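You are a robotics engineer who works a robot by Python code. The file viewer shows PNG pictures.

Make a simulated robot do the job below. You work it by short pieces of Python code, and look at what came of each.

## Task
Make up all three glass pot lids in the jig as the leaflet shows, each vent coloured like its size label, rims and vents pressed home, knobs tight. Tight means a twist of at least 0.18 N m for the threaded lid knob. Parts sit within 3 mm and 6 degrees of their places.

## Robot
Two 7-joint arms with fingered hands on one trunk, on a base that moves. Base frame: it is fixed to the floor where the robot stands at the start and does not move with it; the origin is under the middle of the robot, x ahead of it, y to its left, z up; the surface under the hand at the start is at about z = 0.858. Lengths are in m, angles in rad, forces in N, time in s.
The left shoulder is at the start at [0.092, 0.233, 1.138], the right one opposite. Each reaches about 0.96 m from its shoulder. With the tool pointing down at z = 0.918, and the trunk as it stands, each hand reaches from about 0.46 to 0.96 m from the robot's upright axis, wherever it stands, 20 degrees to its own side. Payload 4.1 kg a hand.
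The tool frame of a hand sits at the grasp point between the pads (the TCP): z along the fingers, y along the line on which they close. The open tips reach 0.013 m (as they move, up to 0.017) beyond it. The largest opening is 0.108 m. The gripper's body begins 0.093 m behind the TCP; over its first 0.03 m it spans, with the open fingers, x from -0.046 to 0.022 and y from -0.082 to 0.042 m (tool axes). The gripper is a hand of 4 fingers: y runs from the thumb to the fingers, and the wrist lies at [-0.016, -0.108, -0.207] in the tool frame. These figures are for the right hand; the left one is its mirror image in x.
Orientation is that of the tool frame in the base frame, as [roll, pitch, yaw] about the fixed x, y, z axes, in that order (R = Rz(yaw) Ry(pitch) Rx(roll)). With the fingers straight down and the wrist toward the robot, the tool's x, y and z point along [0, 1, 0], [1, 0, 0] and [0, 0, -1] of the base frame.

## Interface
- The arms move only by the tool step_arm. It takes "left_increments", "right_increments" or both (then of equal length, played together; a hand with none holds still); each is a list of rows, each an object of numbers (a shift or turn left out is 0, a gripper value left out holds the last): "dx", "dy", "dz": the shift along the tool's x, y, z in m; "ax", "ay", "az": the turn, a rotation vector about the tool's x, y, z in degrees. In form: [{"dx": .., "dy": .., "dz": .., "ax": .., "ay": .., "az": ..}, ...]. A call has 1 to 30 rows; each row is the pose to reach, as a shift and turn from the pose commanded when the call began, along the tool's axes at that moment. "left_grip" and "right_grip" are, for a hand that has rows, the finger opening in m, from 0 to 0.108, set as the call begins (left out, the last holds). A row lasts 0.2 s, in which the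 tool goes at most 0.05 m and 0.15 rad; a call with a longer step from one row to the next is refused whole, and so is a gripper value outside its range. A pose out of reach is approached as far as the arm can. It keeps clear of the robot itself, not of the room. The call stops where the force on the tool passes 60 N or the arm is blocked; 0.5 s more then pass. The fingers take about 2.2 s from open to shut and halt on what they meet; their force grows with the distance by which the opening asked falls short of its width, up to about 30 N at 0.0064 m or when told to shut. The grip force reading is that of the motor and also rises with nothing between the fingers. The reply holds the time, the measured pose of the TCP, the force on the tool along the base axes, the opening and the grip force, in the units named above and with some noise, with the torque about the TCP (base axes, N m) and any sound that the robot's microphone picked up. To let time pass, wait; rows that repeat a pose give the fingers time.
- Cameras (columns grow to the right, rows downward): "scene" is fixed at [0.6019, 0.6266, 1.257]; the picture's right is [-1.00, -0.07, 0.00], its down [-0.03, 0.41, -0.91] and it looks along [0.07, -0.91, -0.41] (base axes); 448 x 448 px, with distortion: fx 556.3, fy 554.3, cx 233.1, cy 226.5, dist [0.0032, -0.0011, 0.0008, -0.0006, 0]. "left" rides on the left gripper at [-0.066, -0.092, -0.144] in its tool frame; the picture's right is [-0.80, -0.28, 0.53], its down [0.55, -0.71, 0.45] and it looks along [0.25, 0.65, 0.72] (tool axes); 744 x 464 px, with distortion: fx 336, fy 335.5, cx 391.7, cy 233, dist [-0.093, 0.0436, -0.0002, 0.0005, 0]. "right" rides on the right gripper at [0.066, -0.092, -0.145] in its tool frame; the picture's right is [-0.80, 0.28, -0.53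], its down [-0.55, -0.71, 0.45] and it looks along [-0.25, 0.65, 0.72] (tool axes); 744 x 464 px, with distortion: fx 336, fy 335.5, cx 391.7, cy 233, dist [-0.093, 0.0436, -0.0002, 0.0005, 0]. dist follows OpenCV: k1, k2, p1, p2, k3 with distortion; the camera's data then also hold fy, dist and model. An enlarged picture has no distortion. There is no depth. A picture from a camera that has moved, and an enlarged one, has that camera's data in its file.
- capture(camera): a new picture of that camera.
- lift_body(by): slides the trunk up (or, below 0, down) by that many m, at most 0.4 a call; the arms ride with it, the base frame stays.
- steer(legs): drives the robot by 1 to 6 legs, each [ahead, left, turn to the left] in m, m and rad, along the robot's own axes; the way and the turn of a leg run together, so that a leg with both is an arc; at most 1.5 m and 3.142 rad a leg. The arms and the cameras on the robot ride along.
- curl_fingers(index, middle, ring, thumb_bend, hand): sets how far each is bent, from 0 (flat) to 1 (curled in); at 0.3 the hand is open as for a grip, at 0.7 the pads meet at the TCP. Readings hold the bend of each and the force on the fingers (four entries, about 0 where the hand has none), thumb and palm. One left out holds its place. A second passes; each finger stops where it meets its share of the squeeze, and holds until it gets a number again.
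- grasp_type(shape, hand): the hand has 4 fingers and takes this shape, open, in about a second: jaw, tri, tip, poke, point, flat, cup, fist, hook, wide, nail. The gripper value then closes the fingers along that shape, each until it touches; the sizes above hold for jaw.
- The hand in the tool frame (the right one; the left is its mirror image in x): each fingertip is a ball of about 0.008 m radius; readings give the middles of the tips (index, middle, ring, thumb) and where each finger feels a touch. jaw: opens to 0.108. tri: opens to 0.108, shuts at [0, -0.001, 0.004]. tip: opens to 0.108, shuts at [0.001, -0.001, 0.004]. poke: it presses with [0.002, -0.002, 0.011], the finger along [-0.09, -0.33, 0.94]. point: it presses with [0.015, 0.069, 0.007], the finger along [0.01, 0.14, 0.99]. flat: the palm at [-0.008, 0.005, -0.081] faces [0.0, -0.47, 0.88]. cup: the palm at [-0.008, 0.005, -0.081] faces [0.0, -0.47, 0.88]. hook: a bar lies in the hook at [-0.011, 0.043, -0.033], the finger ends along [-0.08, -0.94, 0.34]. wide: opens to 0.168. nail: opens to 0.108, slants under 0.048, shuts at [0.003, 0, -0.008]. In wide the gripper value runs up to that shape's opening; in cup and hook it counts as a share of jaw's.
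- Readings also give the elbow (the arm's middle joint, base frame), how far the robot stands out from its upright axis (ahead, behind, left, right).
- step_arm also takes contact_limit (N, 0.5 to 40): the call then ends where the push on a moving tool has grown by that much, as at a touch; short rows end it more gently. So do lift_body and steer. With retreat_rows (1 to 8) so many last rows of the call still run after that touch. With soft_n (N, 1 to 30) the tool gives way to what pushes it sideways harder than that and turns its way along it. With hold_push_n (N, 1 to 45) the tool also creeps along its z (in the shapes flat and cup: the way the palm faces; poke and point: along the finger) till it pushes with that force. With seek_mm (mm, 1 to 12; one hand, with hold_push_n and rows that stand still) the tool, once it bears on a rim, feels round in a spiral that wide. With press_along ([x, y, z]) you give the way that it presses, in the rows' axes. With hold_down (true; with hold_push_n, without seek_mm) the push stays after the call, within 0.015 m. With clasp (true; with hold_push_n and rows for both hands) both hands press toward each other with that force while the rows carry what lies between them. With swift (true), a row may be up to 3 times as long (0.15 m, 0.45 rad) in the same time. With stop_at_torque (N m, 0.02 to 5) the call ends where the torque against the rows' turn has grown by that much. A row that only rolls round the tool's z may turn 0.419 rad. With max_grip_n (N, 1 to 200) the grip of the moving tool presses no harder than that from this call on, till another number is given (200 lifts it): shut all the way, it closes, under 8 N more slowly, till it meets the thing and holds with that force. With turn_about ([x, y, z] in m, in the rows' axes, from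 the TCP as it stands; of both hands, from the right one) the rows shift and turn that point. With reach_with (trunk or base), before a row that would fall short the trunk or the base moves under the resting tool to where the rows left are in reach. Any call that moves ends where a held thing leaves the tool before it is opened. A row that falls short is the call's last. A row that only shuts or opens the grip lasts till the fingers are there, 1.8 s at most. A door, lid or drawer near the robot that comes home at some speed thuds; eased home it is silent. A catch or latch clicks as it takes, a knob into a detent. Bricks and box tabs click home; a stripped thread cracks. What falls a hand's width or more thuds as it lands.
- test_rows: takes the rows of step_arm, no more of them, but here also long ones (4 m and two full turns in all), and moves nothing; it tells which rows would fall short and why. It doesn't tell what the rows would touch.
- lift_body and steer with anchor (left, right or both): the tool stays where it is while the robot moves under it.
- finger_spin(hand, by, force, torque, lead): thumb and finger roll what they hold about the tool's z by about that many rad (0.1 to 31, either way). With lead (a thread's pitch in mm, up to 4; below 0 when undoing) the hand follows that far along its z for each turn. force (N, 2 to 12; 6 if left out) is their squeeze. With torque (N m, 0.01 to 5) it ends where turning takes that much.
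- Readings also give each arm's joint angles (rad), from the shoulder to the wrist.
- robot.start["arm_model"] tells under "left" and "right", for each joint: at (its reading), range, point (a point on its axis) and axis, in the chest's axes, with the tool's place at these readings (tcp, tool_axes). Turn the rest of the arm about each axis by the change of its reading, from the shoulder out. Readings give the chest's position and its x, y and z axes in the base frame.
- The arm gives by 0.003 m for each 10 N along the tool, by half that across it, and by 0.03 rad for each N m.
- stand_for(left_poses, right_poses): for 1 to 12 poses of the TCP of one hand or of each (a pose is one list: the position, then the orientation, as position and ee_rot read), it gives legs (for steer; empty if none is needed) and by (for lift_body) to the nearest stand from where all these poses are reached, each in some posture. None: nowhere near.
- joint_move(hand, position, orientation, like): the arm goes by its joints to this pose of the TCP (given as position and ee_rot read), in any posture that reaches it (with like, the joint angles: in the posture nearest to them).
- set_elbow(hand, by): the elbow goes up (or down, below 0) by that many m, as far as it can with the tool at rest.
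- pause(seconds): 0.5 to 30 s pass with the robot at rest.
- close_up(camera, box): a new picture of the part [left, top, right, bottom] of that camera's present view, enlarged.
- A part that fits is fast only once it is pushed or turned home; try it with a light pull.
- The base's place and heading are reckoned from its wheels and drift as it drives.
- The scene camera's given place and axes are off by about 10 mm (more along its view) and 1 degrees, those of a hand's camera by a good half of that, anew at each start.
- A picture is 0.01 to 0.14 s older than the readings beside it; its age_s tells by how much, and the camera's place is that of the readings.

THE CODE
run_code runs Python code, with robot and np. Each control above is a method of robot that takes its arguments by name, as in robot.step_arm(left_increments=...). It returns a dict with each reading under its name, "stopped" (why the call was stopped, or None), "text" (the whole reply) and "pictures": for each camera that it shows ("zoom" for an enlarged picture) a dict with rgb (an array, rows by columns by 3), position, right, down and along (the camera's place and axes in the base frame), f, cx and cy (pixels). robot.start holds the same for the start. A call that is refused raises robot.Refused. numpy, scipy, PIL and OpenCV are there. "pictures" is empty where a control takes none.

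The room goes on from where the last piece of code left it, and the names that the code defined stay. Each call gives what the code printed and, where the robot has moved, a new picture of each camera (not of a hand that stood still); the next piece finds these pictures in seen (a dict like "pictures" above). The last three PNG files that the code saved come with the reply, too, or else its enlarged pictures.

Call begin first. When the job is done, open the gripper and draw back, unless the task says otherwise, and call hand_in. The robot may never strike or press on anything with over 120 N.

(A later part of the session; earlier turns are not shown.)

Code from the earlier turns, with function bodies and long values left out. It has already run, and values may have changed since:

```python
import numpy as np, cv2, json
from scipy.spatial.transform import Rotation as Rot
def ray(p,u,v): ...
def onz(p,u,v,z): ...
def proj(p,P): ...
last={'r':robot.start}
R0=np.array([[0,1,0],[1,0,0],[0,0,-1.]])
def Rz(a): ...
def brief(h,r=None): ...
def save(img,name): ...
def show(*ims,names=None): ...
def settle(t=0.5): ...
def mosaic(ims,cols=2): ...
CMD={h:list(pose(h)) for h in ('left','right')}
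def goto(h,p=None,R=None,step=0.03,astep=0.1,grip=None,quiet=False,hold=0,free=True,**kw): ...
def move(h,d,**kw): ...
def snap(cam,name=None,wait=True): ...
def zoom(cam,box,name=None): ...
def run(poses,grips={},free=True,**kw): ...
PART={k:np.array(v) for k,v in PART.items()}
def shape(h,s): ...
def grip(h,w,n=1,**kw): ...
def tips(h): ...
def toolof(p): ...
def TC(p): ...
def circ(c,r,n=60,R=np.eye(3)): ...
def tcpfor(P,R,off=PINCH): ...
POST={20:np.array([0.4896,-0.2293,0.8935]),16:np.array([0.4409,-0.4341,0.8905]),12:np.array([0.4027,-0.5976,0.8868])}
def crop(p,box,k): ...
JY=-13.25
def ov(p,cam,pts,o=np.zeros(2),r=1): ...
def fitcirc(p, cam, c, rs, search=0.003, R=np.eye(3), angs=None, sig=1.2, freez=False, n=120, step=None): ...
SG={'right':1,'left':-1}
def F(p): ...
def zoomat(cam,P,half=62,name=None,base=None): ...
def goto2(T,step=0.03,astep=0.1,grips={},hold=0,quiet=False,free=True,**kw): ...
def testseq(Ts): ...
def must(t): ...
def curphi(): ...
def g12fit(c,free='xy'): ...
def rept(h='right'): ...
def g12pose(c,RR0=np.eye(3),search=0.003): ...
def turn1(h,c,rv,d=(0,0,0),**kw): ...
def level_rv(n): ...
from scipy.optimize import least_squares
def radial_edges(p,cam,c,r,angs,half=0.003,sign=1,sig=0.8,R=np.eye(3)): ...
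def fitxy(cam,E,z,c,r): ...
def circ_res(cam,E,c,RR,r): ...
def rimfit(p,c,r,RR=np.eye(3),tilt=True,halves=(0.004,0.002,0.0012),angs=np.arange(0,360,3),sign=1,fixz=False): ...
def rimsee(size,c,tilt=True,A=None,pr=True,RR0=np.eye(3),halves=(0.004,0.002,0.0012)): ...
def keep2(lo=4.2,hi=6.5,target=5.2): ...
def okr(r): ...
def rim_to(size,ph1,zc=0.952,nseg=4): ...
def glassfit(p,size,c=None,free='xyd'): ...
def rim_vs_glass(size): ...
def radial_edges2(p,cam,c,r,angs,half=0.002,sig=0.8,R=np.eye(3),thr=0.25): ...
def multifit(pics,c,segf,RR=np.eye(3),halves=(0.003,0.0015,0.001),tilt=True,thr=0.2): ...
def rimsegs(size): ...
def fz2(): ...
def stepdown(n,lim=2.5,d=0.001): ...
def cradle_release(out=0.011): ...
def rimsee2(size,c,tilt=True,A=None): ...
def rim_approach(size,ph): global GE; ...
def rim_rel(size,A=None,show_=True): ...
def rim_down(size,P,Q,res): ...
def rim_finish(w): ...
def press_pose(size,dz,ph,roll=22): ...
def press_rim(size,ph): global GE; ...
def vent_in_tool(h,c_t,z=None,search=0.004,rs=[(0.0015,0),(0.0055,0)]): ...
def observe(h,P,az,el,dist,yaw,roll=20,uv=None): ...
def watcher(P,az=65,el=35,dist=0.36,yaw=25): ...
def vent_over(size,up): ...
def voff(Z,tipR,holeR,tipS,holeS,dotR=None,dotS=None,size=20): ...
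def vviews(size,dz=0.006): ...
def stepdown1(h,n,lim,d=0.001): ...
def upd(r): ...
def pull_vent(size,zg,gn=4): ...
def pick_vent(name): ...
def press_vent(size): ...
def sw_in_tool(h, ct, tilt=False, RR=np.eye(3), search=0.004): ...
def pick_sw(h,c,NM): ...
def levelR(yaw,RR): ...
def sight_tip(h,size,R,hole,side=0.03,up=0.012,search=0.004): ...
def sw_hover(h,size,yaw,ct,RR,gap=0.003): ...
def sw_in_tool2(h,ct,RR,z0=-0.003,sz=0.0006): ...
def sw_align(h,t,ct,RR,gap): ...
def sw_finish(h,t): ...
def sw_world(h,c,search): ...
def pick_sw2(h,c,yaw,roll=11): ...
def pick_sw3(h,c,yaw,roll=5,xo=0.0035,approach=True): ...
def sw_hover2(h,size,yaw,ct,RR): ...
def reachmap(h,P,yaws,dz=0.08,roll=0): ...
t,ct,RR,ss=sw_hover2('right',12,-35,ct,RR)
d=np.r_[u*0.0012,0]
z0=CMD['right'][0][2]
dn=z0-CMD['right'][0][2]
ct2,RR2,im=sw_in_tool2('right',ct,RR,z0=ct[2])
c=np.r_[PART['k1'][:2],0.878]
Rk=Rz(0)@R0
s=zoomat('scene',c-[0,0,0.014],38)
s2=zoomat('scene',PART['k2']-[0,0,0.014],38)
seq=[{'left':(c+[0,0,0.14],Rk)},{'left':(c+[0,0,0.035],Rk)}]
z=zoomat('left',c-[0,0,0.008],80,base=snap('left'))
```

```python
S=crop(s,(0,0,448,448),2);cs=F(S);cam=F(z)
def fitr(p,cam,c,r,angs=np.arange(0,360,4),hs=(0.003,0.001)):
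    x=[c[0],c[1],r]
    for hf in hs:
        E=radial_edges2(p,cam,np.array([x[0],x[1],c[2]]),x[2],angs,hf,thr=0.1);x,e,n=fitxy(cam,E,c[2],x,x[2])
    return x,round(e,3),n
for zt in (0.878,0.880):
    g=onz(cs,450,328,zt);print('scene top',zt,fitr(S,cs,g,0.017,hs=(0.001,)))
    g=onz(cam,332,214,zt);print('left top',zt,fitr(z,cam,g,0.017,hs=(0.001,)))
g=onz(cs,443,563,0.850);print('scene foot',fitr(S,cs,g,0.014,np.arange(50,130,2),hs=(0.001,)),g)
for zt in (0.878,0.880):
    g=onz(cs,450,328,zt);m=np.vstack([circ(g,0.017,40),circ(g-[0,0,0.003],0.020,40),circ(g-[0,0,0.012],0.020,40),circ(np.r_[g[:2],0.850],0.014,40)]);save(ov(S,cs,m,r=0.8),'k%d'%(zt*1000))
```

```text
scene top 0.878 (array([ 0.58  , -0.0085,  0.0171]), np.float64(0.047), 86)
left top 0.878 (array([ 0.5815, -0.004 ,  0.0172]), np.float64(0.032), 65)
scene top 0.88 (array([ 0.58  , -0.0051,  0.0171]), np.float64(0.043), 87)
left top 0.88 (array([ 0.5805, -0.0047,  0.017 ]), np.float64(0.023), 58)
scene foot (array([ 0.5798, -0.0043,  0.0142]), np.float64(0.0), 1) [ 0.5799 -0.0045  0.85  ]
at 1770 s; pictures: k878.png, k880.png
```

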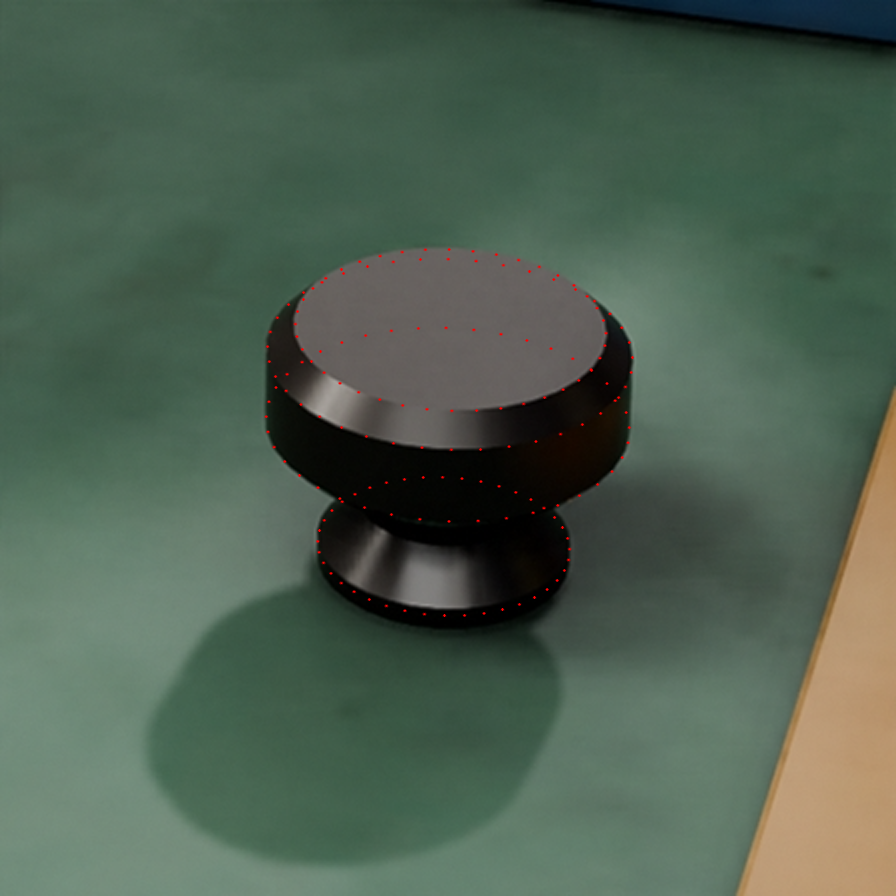

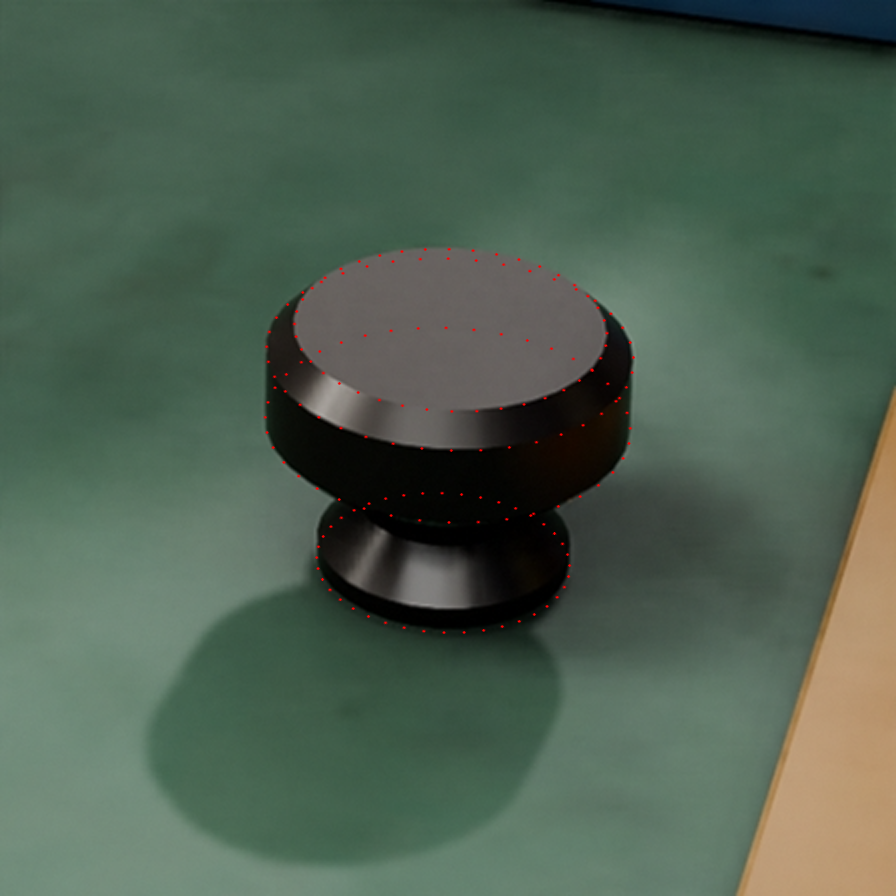

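```python
KH=0.030
def knob_world(h,c,search=0.006):
    z=zoomat(h,c-[0,0,0.008],80,base=snap(h));cam=F(z)
    k,sc=fitcirc(z,cam,c,[(0.017,0),(0.020,-0.003)],search);x,e,n=fitr(z,cam,k,0.017,hs=(0.0008,))
    cw=np.r_[x[:2],c[2]];print('  knob',cw,'r',round(x[2],4),round(sc,2),e,n,((cw-k)*1000).round(1));assert abs(x[2]-0.017)<0.0006 and np.linalg.norm(cw-k)<0.0012
    return cw+CMD[h][0]-toolof(z)[0],ov(z,cam,circ(cw,0.017,40),r=0.7)
def knob_in_tool(h,ct,RR=np.eye(3),z0=-0.004,sz=0.0006):
    b=snap(h);u,v=proj(TC(b),ct+[0,0,0.006]);z=zoom(h,[u-80,v-50,u+80,v+50]);cam=TC(z)
    c1,sc=fitcirc(z,cam,ct,[(0.017,0),(0.020,0.003)],0.003,R=RR);off=0 if SG[h]>0 else 180
    for hf in (0.001,0.0006):
        O=[]
        for r,dz,an in ((0.017,0,np.arange(-110,110,4)+off),(0.020,0.003,np.arange(-60,60,4)+off),(0.020,0.012,np.arange(-40,10,3) if SG[h]>0 else np.arange(170,220,3))):
            E=radial_edges2(z,cam,c1+RR[:,2]*dz,r,an,hf,R=RR,thr=0.06)
            if len(E): O.append(((np.array([ray(cam,u,v) for u,v in E]),),r,dz))
        def un(x): return c1+x[:3]*1e-3,Rot.from_rotvec([x[3]*0.02,x[4]*0.02,0]).as_matrix()@RR
        def f(x):
            cc,Q=un(x);return np.concatenate([circ_res(cam,D,cc+Q[:,2]*dz,Q,r)*4 for D,r,dz in O]+[[(cc[2]-z0)/sz*0.3],x*0.02])
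        s=least_squares(f,np.zeros(5),loss='cauchy',f_scale=0.3);c1,RR=un(s.x)
    print('  knob in tool',(c1*1000).round(2),'tilt',np.degrees(RR[:2,2]).round(1),'score',round(sc,2),'res',round(np.median(abs(s.fun[:-6])),2),[len(o[0][0]) for o in O])
    im=ov(z,cam,np.vstack([circ(c1,0.017,40,RR),circ(c1+RR[:,2]*0.012,0.02,40,RR),circ(c1+RR[:,2]*KH,0.014,30,RR)]),r=0.7)
    return c1,RR,im
def pick_knob(h,c,R,gn=10):
    KO=np.array([-SG[h]*0.0007,0.002,-0.004]);c=np.r_[c[:2],0.880]
    c,im=knob_world(h,c)
    okr(goto(h,tcpfor(c+[0,0,0.025],R,KO),R,quiet=True));okr(goto(h,tcpfor(c,R,KO),step=0.005,quiet=True,contact_limit=3))
    c,im=knob_world(h,c,0.002);okr(goto(h,tcpfor(c,R,KO),quiet=True,free=False))
    grip(h,0.0,n=6,max_grip_n=5);grip(h,0.0,n=3,max_grip_n=gn);settle();rept(h)
    move(h,[0,0,0.012],step=0.002,quiet=True,free=False);settle(0.5);rept(h)
    ct,RR,im2=knob_in_tool(h,KO);s=zoomat('scene',c,45);show(mosaic([im2,crop(s,(24,74,424,374),2)]));return ct,RR
ct,RR=pick_knob('left',np.array([0.5805,-0.0047]),Rk)
```

```text
knob [ 0.5805 -0.0047  0.88  ] r 0.017 1.26 0.022 82 [0. 0. 0.]
  knob [ 0.5803 -0.0041  0.8799] r 0.017 1.13 0.042 85 [0.1 0.1 0. ]
  F [-0.3, -0.09, 0.06] w 0.0337 gf 10.0 ff [4.5, 3.9, 0.1, 0.0, 8.5, 0.0]
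     index tip [-9.2 23.3  4.3] touch [-6.6 17.8  3.9] rel [ 2.6 -5.5 -0.4]
     middle tip [10.5 22.9  4.3] touch [ 6.9 18.7  3.9] rel [-3.6 -4.2 -0.4]
     thumb tip [  1.6 -26.6   3.3] touch [  1.6 -19.8   2.1] rel [ 0.   6.8 -1.2]
  F [0.65, 0.1, 0.08] w 0.0329 gf 10.2 ff [4.4, 3.9, 0.0, 0.0, 8.5, 0.0]
     index tip [-9.2 23.3  4.3] touch [-7.3 18.4  5. ] rel [ 1.9 -4.9  0.7]
     middle tip [10.5 22.9  4.3] touch [ 7.1 18.6  3.7] rel [-3.4 -4.3 -0.6]
     thumb tip [  1.6 -26.6   3.3] touch [  1.6 -20.1   2.1] rel [ 0.   6.5 -1.2]
  knob in tool [ 1.02  0.4  -5.18] tilt [ 0.4 -1.1] score 0.79 res 0.23 [54, 30, 16]
at 1780 s; pictures: scene, left, show0.png
```

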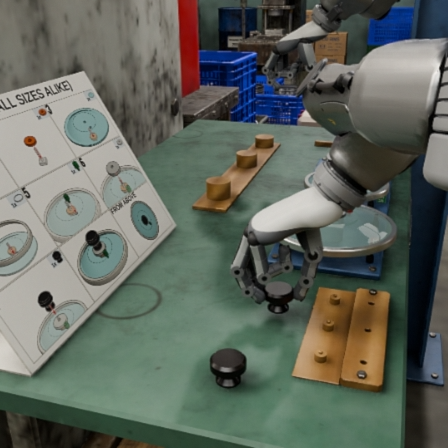

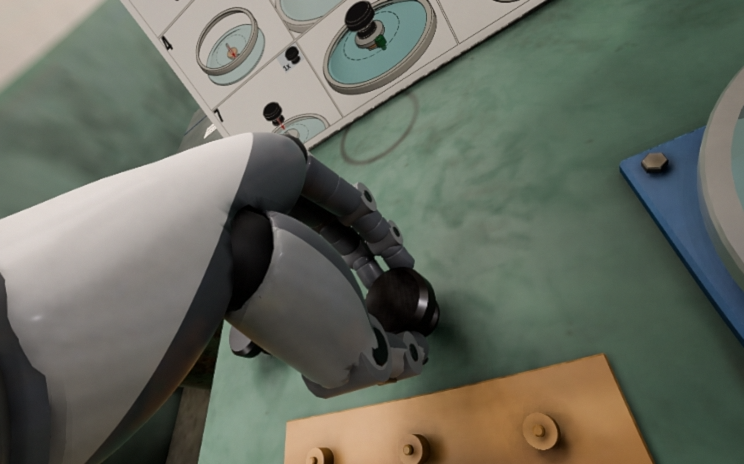

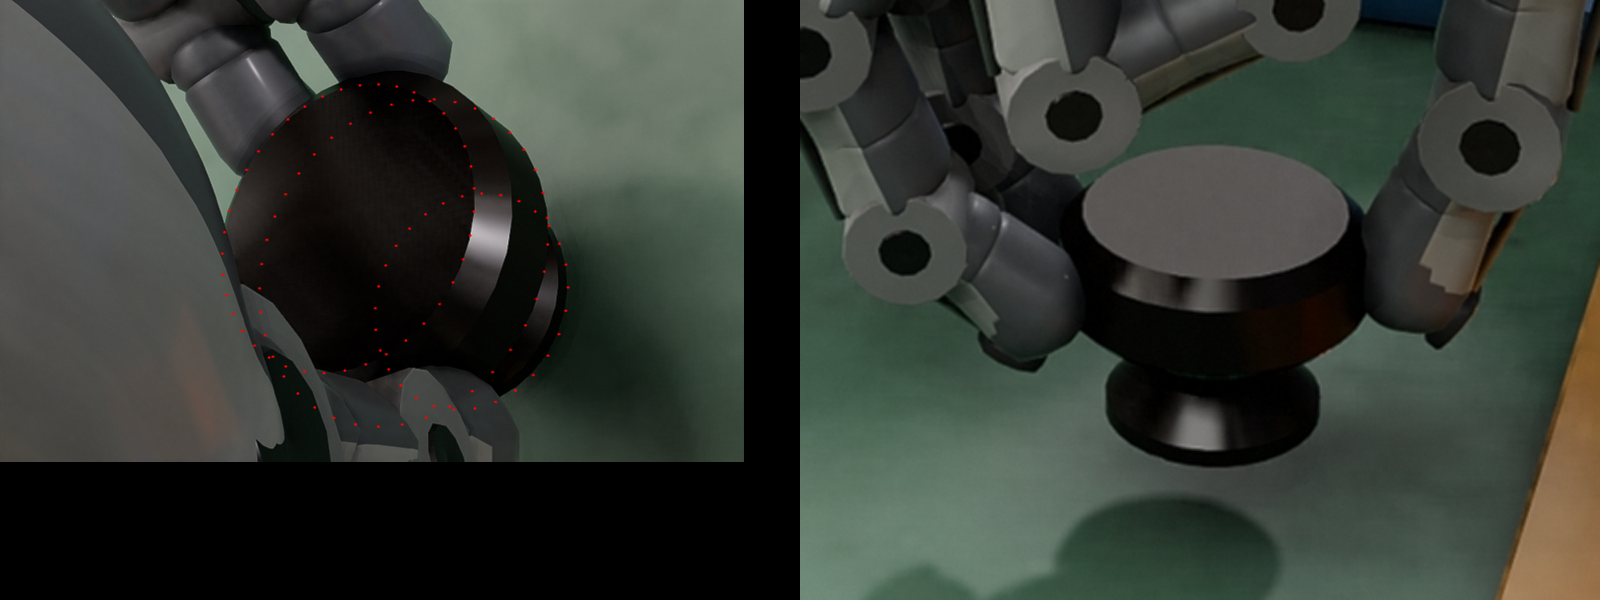

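```python
def knob_hover(h,size,yaw,ct,RR,gap=0.002):
    R=levelR(yaw,RR);hole=ct+RR[:,2]*KH
    t,i1,Rr=sight_tip(h,size,R,hole,side=0.026,up=0.008)
    ct,RR,i2=knob_in_tool(h,ct,RR,z0=ct[2])
    P,R=CMD[h];hw=P+R@(ct+RR[:,2]*KH)
    okr(turn1(h,hw,level_rv(-(R@RR[:,2])),d=t+[0,0,0.008]-hw,step=0.008));okr(move(h,[0,0,gap-0.008],step=0.003,quiet=True,free=False));settle()
    s=zoomat('scene',t+[0,0,0.01],38);ss=crop(s,(74,74,374,374),3)
    show(mosaic([i1,i2]),ss);return t,ct,RR,ss
move('left',[0,0,0.11],step=0.015,quiet=True)
t,ct,RR,ss=knob_hover('left',20,45,ct,RR)
```

```text
(5, 'every row is in reach')
  tip [ 0.4889 -0.2244  0.9188] vs [ 0.4895 -0.2252  0.9193] score 1.16 [[-23.8, -0.2, 33.7], [-23.8, -0.2, 33.7]]
  knob in tool [ 0.86  0.14 -5.24] tilt [ 1.2 -0.4] score 0.81 res 0.2 [52, 29, 16]
at 1792 s; pictures: scene, left, show0.png, show1.png
```

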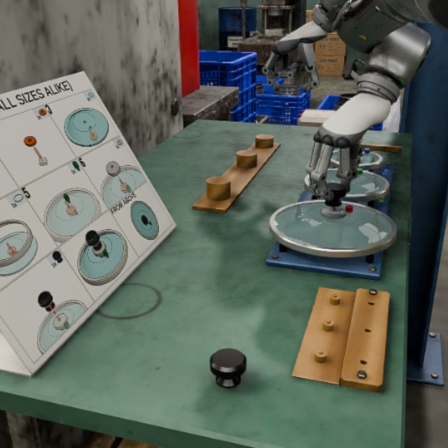

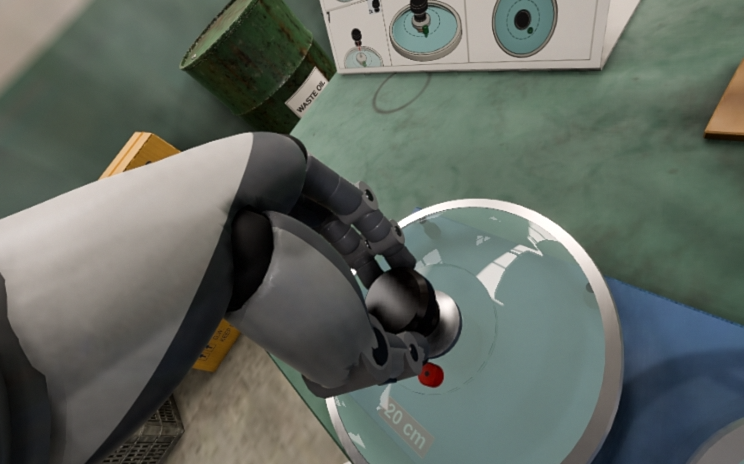

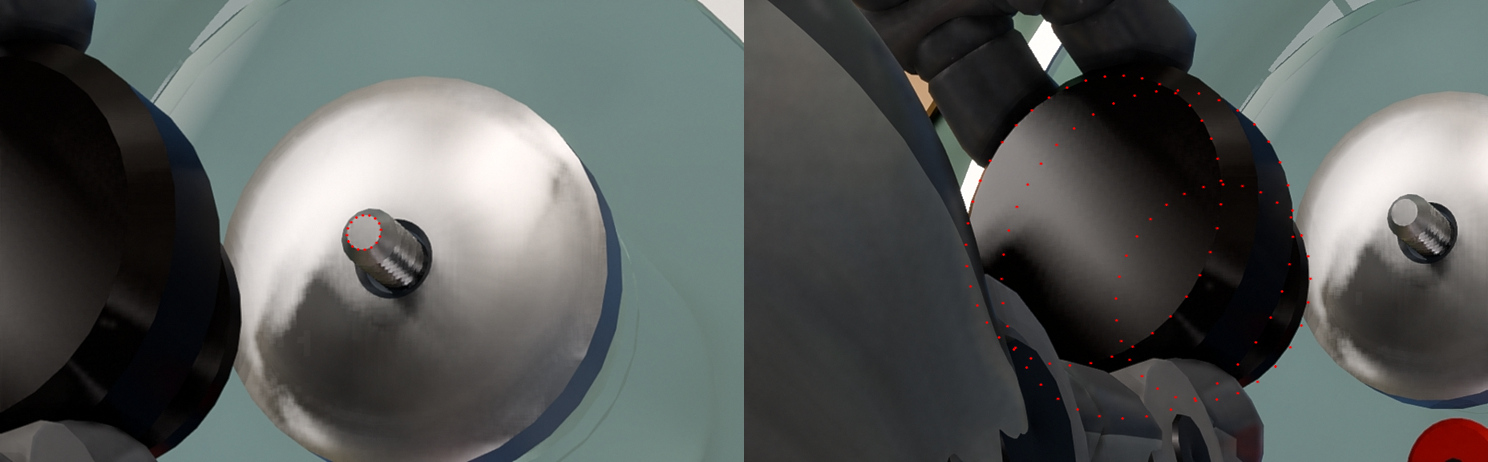

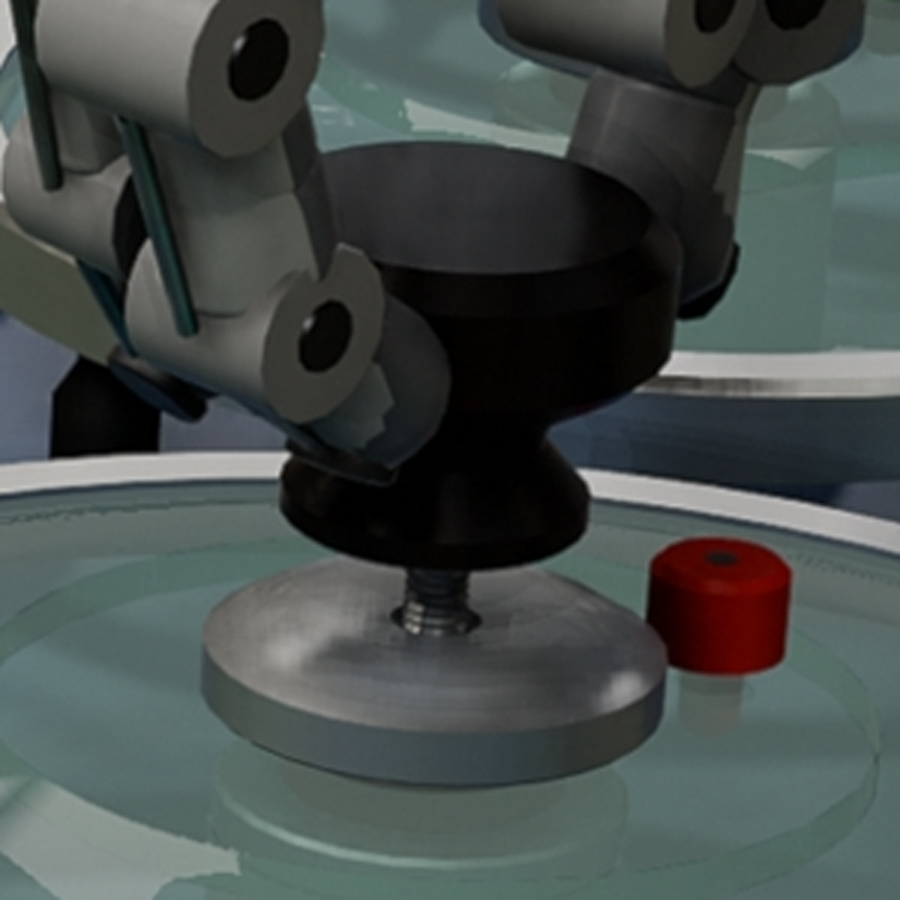

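```python
move('left',[-0.0005,0,0],quiet=True,free=False);z0=CMD['left'][0][2]
stepdown1('left',10,2.0);print('down',z0-CMD['left'][0][2]);rept('left');brief('left')
s=zoomat('scene',t+[0,0,0.01],38);ss=crop(s,(74,74,374,374),3);ct,RR,im=knob_in_tool('left',ct,RR,z0=ct[2]);show(ss,im)
```

```text
0.9445 [0.15, 0.03, -0.45]
   0.9435 [0.27, -0.39, -0.51]
   0.9425 [-0.16, 0.0, 0.0]
   0.9415 [0.05, 0.01, 0.09]
   0.9405 [0.0, 0.13, -0.26]
   0.9395 [0.01, 0.2, -1.65]
   0.9385 [-0.06, 0.4, -0.71]
   0.9375 [-0.02, -0.03, 2.53]
down 0.008000000000000007
  F [-0.02, -0.03, 2.53] w 0.0332 gf 10.6 ff [5.0, 4.2, 0.0, 0.0, 8.8, 0.0]
     index tip [-11.   22.9   4.6] touch [-7.1 17.2  3.4] rel [ 3.9 -5.7 -1.2]
     middle tip [ 8.  23.1  3.7] touch [ 7.6 18.2  3.6] rel [-0.4 -4.9 -0.1]
     thumb tip [  1.6 -26.6   3.3] touch [  1.6 -19.3   2.4] rel [ 0.   7.3 -0.9]
left t 1803.5 pos [0.489, -0.2237, 0.9383] rpy [179.9   1.1 135.3] F [-0.02, -0.03, 2.53] T [0.01, 0.02, 0.01] w 0.0332 gf 10.6 ff [5.0, 4.2, 0.0, 0.0, 8.8, 0.0] stop None
  knob in tool [ 0.76  0.37 -5.3 ] tilt [1.  0.1] score 0.83 res 0.22 [51, 29, 16]
at 1804 s; pictures: scene, left, show0.png, show1.png
```

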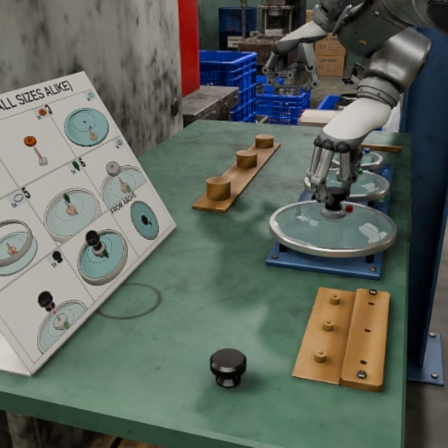

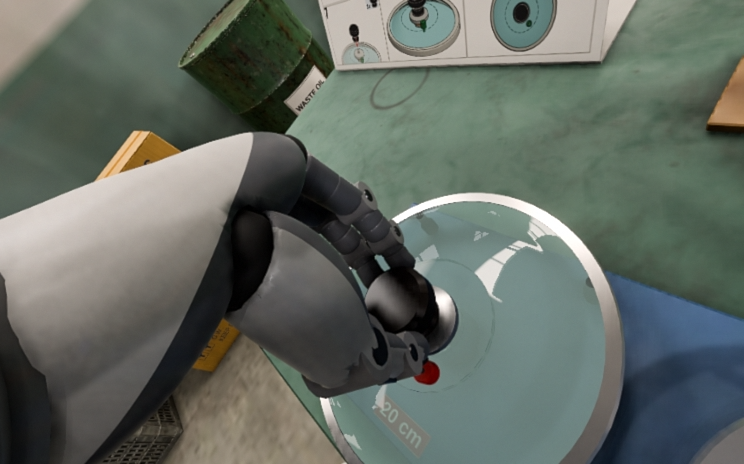

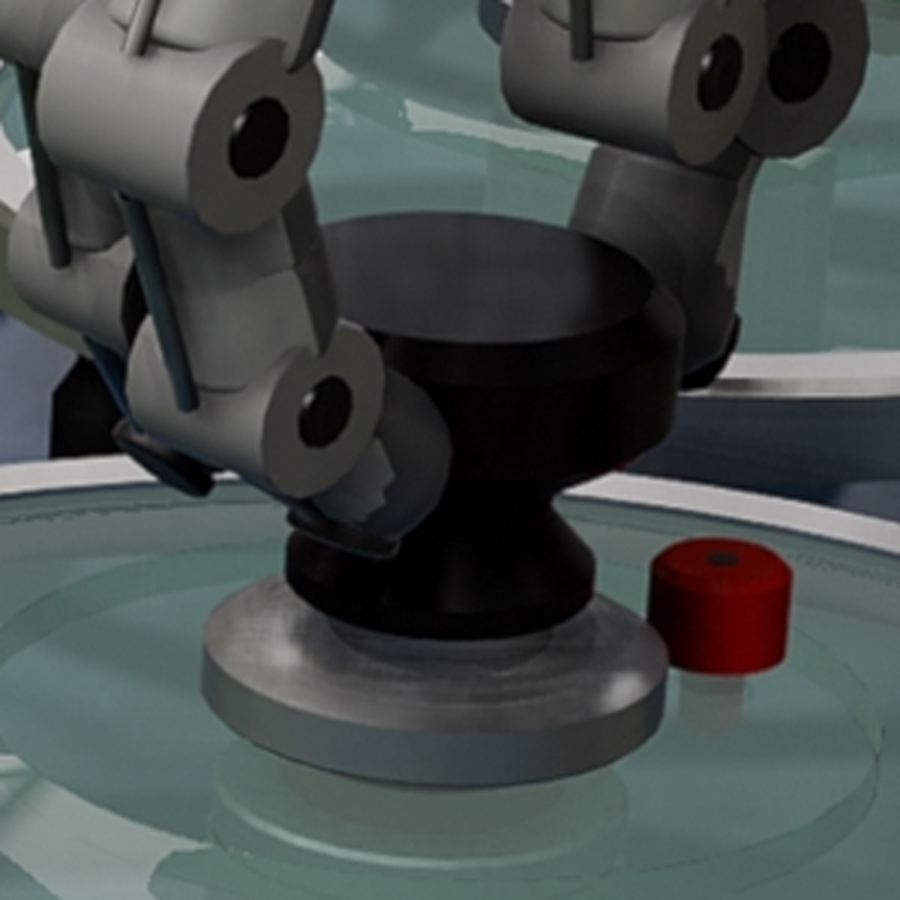

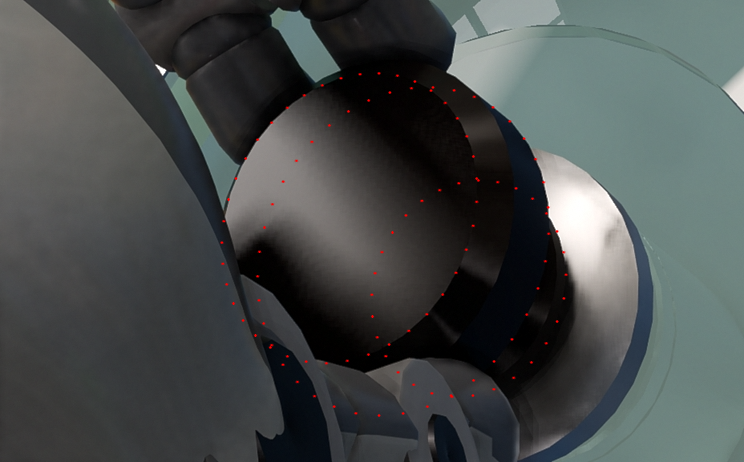

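```python
def twist(h,c,deg,per=5.0,dz=0.0,**kw):
    p,R=CMD[h];n=int(max(1,np.ceil(abs(deg)/per)));c=np.array(c,float)
    P=[(c+Rz(deg*k/n)@(p-c)+[0,0,dz*k/n],Rz(deg*k/n)@R) for k in range(1,n+1)]
    return run({h:P},free=False,**kw)
def yawof(h): R=CMD[h][1];return np.degrees(np.arctan2(R[1,1],R[0,1]))
def tq(h,n=3):
    T=[];Fm=[]
    for k in range(n): settle();T.append(last['r'][h+'_wrist_torque']);Fm.append(last['r'][h+'_mean force'])
    return np.mean(T,0),np.mean(Fm,0)
def axis_pt(h,ct,RR): return CMD[h][0]+CMD[h][1]@(ct+RR[:,2]*0.015)
ax=axis_pt('left',ct,RR)
must(testseq([{'left':(ax+Rz(a)@(CMD['left'][0]-ax),Rz(a)@CMD['left'][1])} for a in (-25,-50,-75,-100)]))
print(tq('left'))
for k in range(4):
    r=twist('left',ax,-25,stop_at_torque=0.15);T,Fm=tq('left',2);print(round(yawof('left'),1),'T',T.round(3),'F',Fm.round(2),CMD['left'][0][2].round(4),r['stopped'])
    if r['stopped']: break
    if Fm[2]<1.5: move('left',[0,0,-0.0004],quiet=True,free=False)
s=zoomat('scene',t+[0,0,0.01],38);ss=crop(s,(74,74,374,374),3);show(ss);rept('left')
```

```text
(8, 'every row is in reach')
(array([-0.0067,  0.0067,  0.    ]), array([0.14  , 0.1867, 2.2833]))
20.0 T [-0.01   0.     0.015] F [0.15 0.22 3.8 ] 0.9375 None
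-5.0 T [-0.02   0.     0.005] F [ 0.87 -0.47  3.99] 0.9375 None
-30.0 T [-0.01  -0.04   0.045] F [ 1.84 -0.82  2.68] 0.9375 None
-55.0 T [-0.03  -0.045  0.02 ] F [ 1.44 -1.88  0.58] 0.9375 None
  F None w 0.0339 gf 9.5 ff [5.4, 5.2, 0.0, 0.1, 8.1, 0.1]
     index tip [-9.  22.1  3.5] touch [-7.8 17.9  4.2] rel [ 1.2 -4.2  0.7]
     middle tip [10.3 23.2  3.7] touch [ 6.8 19.1  3.9] rel [-3.5 -4.1  0.2]
     thumb tip [  1.7 -26.7   2.2] touch [  2.  -20.2   3.2] rel [0.3 6.5 1. ]
at 1816 s; pictures: scene, left, show0.png
```

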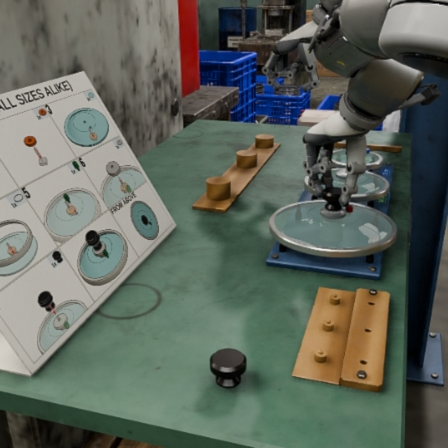

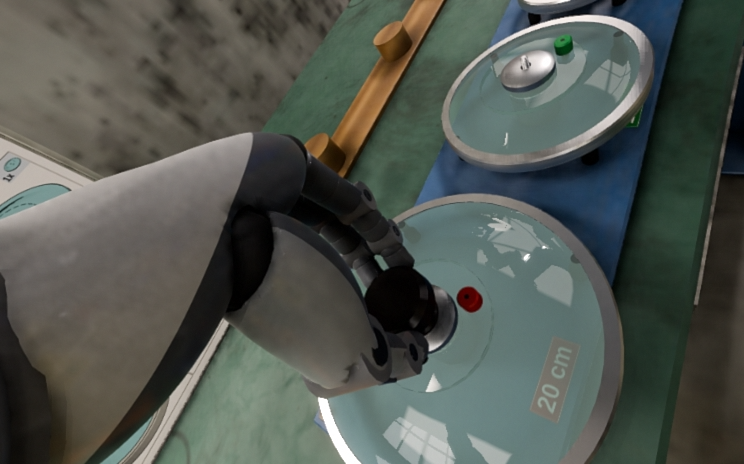

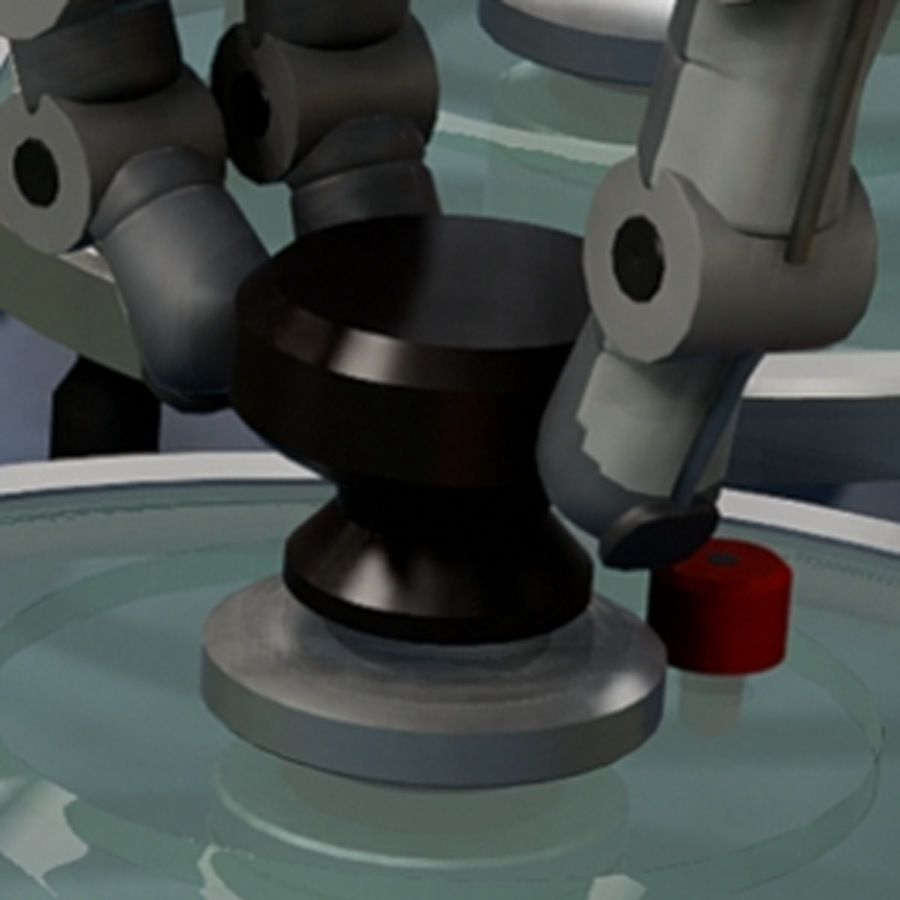

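```python
def knob_back(h,ax,y0,gn=7):
    grip(h,0.046,n=2);grip(h,0.046,n=1)
    okr(twist(h,ax,y0-yawof(h),per=12))
    grip(h,0.0,n=4,max_grip_n=gn);settle()
def knob_stroke(h,ax,y1,lim=0.09,dz=-0.0004):
    r=twist(h,ax,y1-yawof(h),per=3.4,dz=dz,stop_at_torque=lim);T,Fm=tq(h,2)
    print('  yaw',round(yawof(h),1),'T',T.round(3),'F',Fm.round(2),'z',CMD[h][0][2].round(4),'stop' if r['stopped'] else '');return r,T,Fm
ims=[]
for k in range(7):
    knob_back('left',ax,45)
    r,T,Fm=knob_stroke('left',ax,-50)
    s=zoomat('scene',t+[0,0,0.01],38);ims.append(crop(s,(124,204,354,354),2))
    if r['stopped'] or T[2]>0.08: break
show(mosaic(ims,4));rept('left')
```

```text
yaw -50.0 T [-0.02   0.01   0.005] F [ 0.36 -0.92 -0.26] z 0.9367 
  yaw -50.0 T [-0.055 -0.01   0.015] F [ 1.54 -1.97  0.16] z 0.9363 
  yaw -50.0 T [-0.045 -0.035  0.035] F [ 1.84 -1.92  2.46] z 0.9359 
  yaw -50.0 T [-0.03 -0.04  0.04] F [ 2.36 -0.25  0.29] z 0.9355 
  yaw -50.0 T [-0.065 -0.05   0.025] F [ 1.86 -2.24  0.02] z 0.9351 
  yaw -50.0 T [-0.04  0.03  0.03] F [ 0.48 -1.45  0.61] z 0.9347 
  yaw -50.0 T [-0.02  -0.045  0.035] F [ 0.45 -2.06  0.29] z 0.9343 
  F [0.49, -2.41, 0.29] w 0.0329 gf 6.8 ff [4.8, 3.6, 0.0, 0.0, 6.3, 0.1]
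     index tip [-10.1  22.8   4.3] touch [-8.  17.9  4.1] rel [ 2.1 -4.9 -0.2]
     middle tip [10.9 25.2  4.1] touch [ 9.5 19.3  3.7] rel [-1.4 -5.9 -0.4]
     thumb tip [  1.9 -25.8   2.7] touch [  2.5 -19.6   2.9] rel [0.6 6.2 0.2]
at 1912 s; pictures: scene, left, show0.png
```

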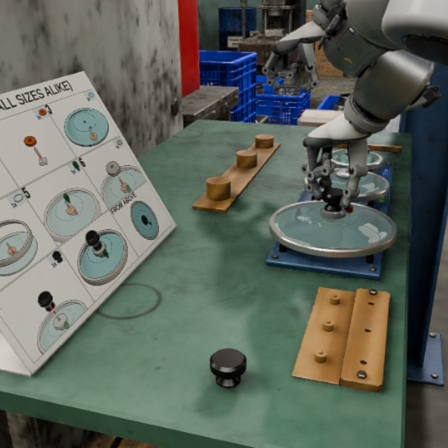

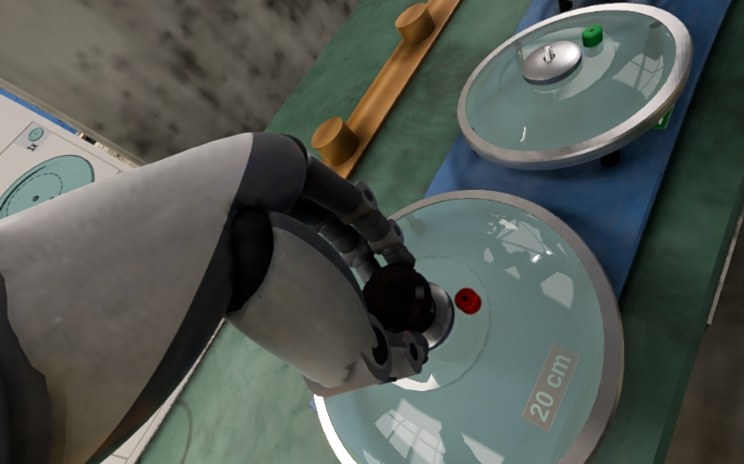

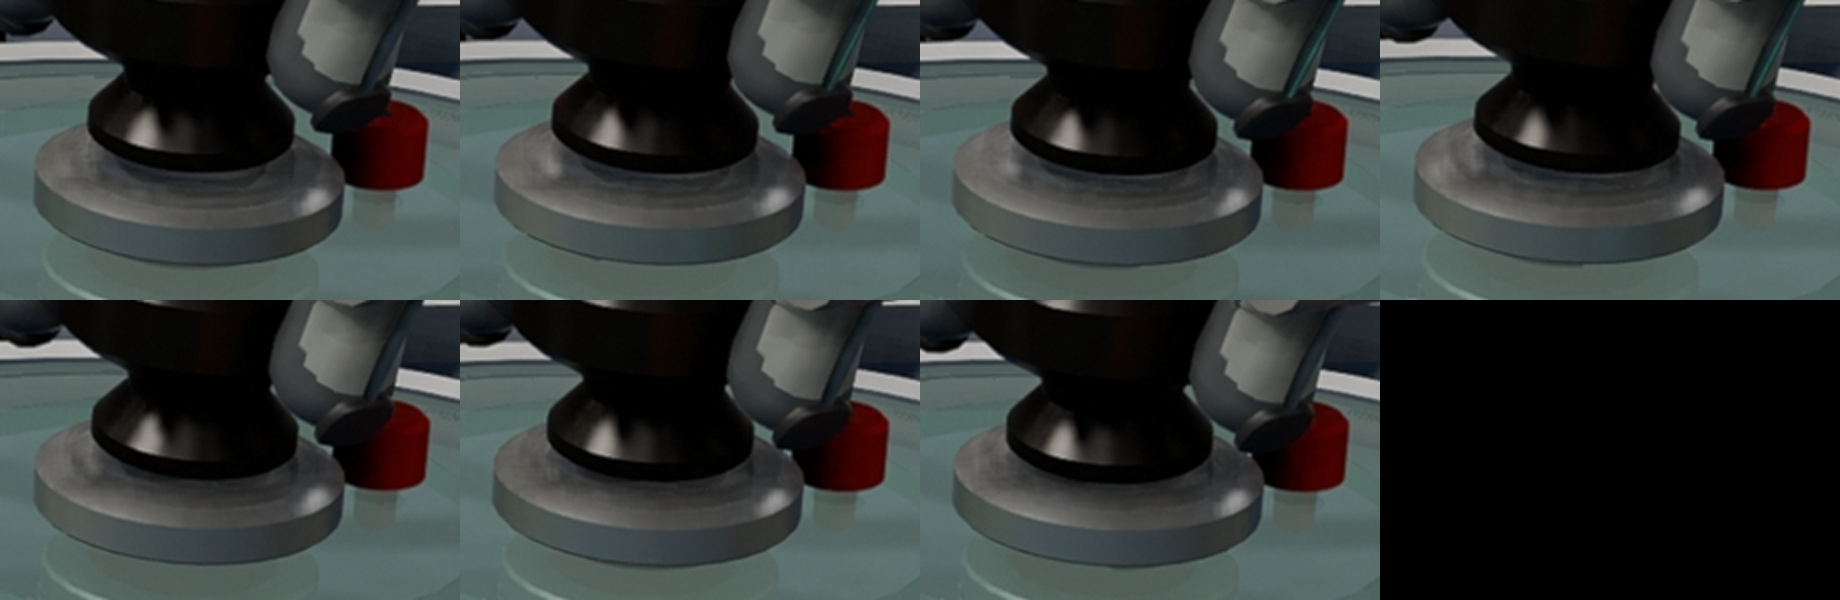

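```python
ims=[]
for k in range(8):
    knob_back('left',ax,45)
    r,T,Fm=knob_stroke('left',ax,-50,dz=-0.0002)
    s=zoomat('scene',t+[0,0,0.01],38);ims.append(crop(s,(124,204,354,354),2))
    if r['stopped'] or T[2]>0.08: break
show(mosaic(ims,4));rept('left')
```

```text
yaw -50.0 T [-0.04 -0.01  0.03] F [ 1.3  -1.84 -0.04] z 0.9341 
  yaw -50.0 T [ 0.01  -0.025  0.03 ] F [ 1.23 -1.63  0.02] z 0.9339 
  yaw -50.0 T [-0.045 -0.01   0.   ] F [ 1.81 -2.43 -0.1 ] z 0.9337 
  yaw -50.0 T [-0.035 -0.025  0.04 ] F [ 1.52 -1.9   0.  ] z 0.9335 
  yaw -50.0 T [-0.015 -0.025  0.055] F [ 4.34 -2.94  0.05] z 0.9333 
  yaw -50.0 T [ 0.    -0.03   0.065] F [ 3.29 -3.38 -0.25] z 0.9331 
  ! ['stopped in row 14 (left hand): the torque grew by the amount asked; the commanded pose is now the measured one']
  yaw 0.8 T [ 0.01  -0.015  0.09 ] F [ 1.92  1.   -0.18] z 0.9342 stop
  F [1.7, 1.29, 0.02] w 0.0309 gf 7.2 ff [5.1, 3.0, 0.0, 0.1, 6.1, 0.0]
     index tip [-10.7  22.8   5.1] touch [-9.1 16.5  5.2] rel [ 1.6 -6.3  0.1]
     middle tip [ 8.1 21.9  3.6] touch [ 7.5 15.6  4.3] rel [-0.6 -6.3  0.7]
     thumb tip [  2.6 -27.1   2.8] touch [  1.1 -21.1   2.7] rel [-1.5  6.  -0.1]
at 2008 s; pictures: scene, left, show0.png
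```

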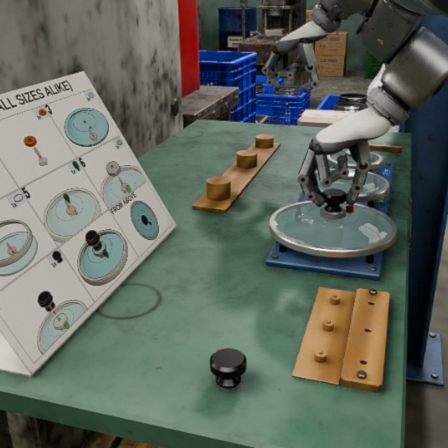

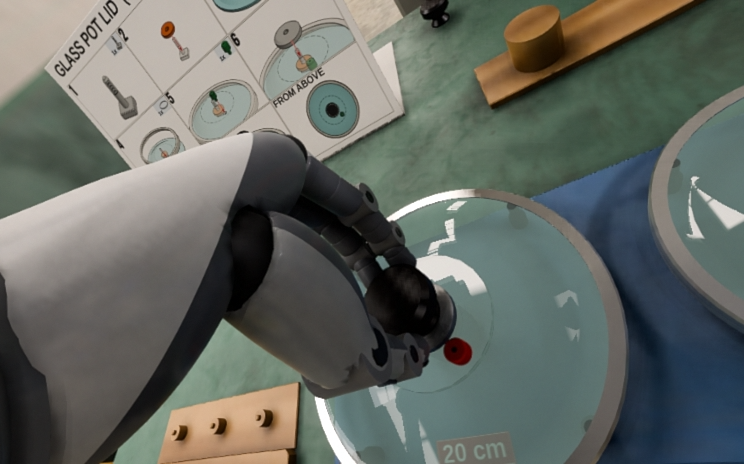

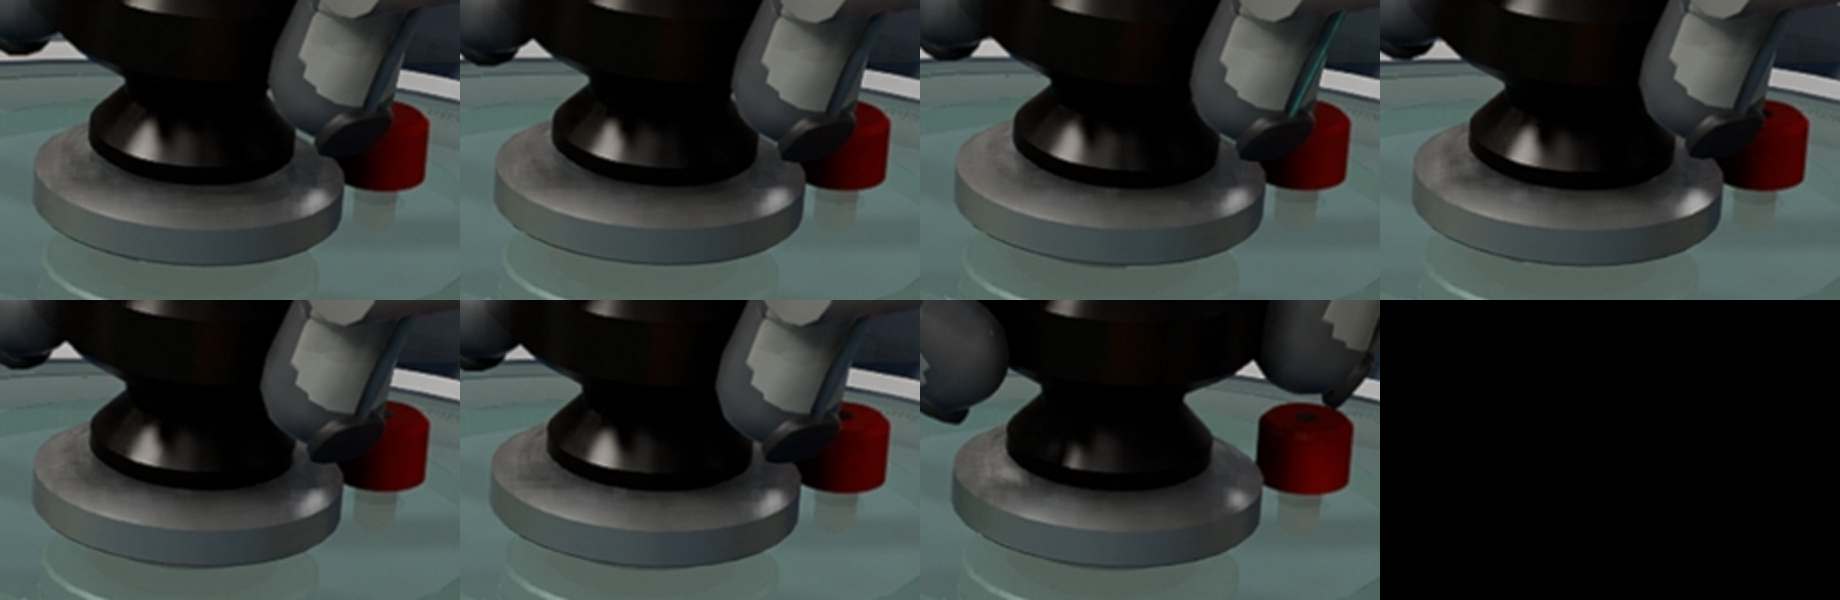

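```python
VAZ={20:-140,16:-140,12:-140}
def vent_az(h,size,pr=False):
    ctr=POST[size]+[0,0,0.008+0.0088];g=ctr+Rz(JY+VAZ[size])@[0.031,0,0]
    z=zoomat(h,g,62 if h!='scene' else 38);cam=F(z)
    c,sc=fitcirc(z,cam,g,[(0.0015,0),(0.0055,0)],0.006,n=40);d=c-ctr;az=np.degrees(np.arctan2(d[1],d[0]))-JY
    return round(az,1),round(np.linalg.norm(d[:2]),4),round(sc,2)
def tighten(h,size,ax,nmax,target=0.25,step=-4,ymin=-52):
    for k in range(nmax):
        if yawof(h)+step<ymin: return False
        r=twist(h,ax,step,per=1.5);T,Fm=tq(h,2)
        print('  yaw',round(yawof(h),1),'T',T.round(3),'F',Fm.round(1),'vent',vent_az(h,size),vent_az('scene',size))
        if T[2]>target: return True
    return False
print(vent_az('left',20),vent_az('scene',20))
grip('left',0.046,n=2);grip('left',0.046,n=1);settle()
c,im=knob_world('left',np.r_[POST[20][:2],0.9395],0.003);ax=c;print(ax)
KO=np.array([0.0007,0.0005,-0.004]);R=Rz(25)@R0
goto('left',tcpfor(c,R,KO),R,quiet=True,free=False,astep=0.12)
grip('left',0.0,n=4,max_grip_n=14);settle();rept('left');print(tq('left'))
tighten('left',20,ax,10)
```

```text
(np.float64(-145.7), np.float64(0.0296), np.float64(0.91)) (np.float64(-140.1), np.float64(0.0324), np.float64(0.98))
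  knob [ 0.4919 -0.223   0.9395] r 0.0173 0.7 0.077 74 [-0.   0.3  0. ]
[ 0.4923 -0.2226  0.9395]
  F [0.34, 1.0, -0.37] w 0.0317 gf 9.9 ff [3.7, 5.3, 0.0, 0.1, 8.8, 0.0]
     index tip [-9.  21.   4.2] touch [-5.4 15.8  4.5] rel [ 3.6 -5.2  0.3]
     middle tip [10.1 19.5  3.3] touch [ 6.4 14.7  3.7] rel [-3.7 -4.8  0.4]
     thumb tip [  1.4 -27.5   3. ] touch [  1.5 -22.1   2.2] rel [ 0.1  5.4 -0.8]
(array([ 0.0267,  0.01  , -0.0367]), array([0.0167, 0.3633, 0.0933]))
  yaw 21.0 T [ 0.005 -0.02   0.08 ] F [ 0.2 -2.5  0.1] vent (np.float64(-147.6), np.float64(0.0298), np.float64(0.98)) (np.float64(-140.4), np.float64(0.0324), np.float64(1.03))
  yaw 17.0 T [ 0.03  -0.045  0.125] F [ 0.8 -2.9  0.4] vent (np.float64(-146.8), np.float64(0.0296), np.float64(0.96)) (np.float64(-140.6), np.float64(0.0325), np.float64(1.03))
  yaw 13.0 T [ 0.02 -0.03  0.1 ] F [ 0.3 -1.2 -0. ] vent (np.float64(-146.6), np.float64(0.0295), np.float64(0.96)) (np.float64(-140.6), np.float64(0.0325), np.float64(1.04))
  yaw 9.0 T [0.02  0.005 0.12 ] F [ 1.4 -2.4  0.3] vent (np.float64(-147.9), np.float64(0.0294), np.float64(0.97)) (np.float64(-140.6), np.float64(0.0325), np.float64(1.03))
  yaw 5.0 T [0.005 0.    0.105] F [ 1.9 -2.7  0.3] vent (np.float64(-147.7), np.float64(0.03), np.float64(0.97)) (np.float64(-141.0), np.float64(0.0324), np.float64(1.07))
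  yaw 1.0 T [-0.015  0.005  0.14 ] F [ 0.2 -2.6 -0. ] vent (np.float64(-148.0), np.float64(0.0292), np.float64(0.95)) (np.float64(-141.1), np.float64(0.0324), np.float64(1.02))
  yaw -3.0 T [ 0.02 -0.09  0.14] F [ 1.3 -2.9 -0. ] vent (np.float64(-148.2), np.float64(0.0295), np.float64(0.93)) (np.float64(-141.2), np.float64(0.0324), np.float64(1.04))
  yaw -7.0 T [-0.01  -0.05   0.175] F [ 1.1 -3.   0.2] vent (np.float64(-148.5), np.float64(0.0295), np.float64(0.93)) (np.float64(-141.5), np.float64(0.0323), np.float64(1.02))
  yaw -11.0 T [-0.025 -0.065  0.16 ] F [ 0.9 -2.7 -0.3] vent (np.float64(-147.6), np.float64(0.0293), np.float64(0.96)) (np.float64(-141.5), np.float64(0.0323), np.float64(0.98))
  yaw -15.0 T [0.015 0.    0.185] F [-0.1 -5.8  0.2] vent (np.float64(-148.8), np.float64(0.0297), np.float64(0.9)) (np.float64(-131.2), np.float64(0.0347), np.float64(1.02))
at 2036 s; pictures: scene, left, 3077_zoom.png, 3082_zoom.png, 3084_zoom.png
```

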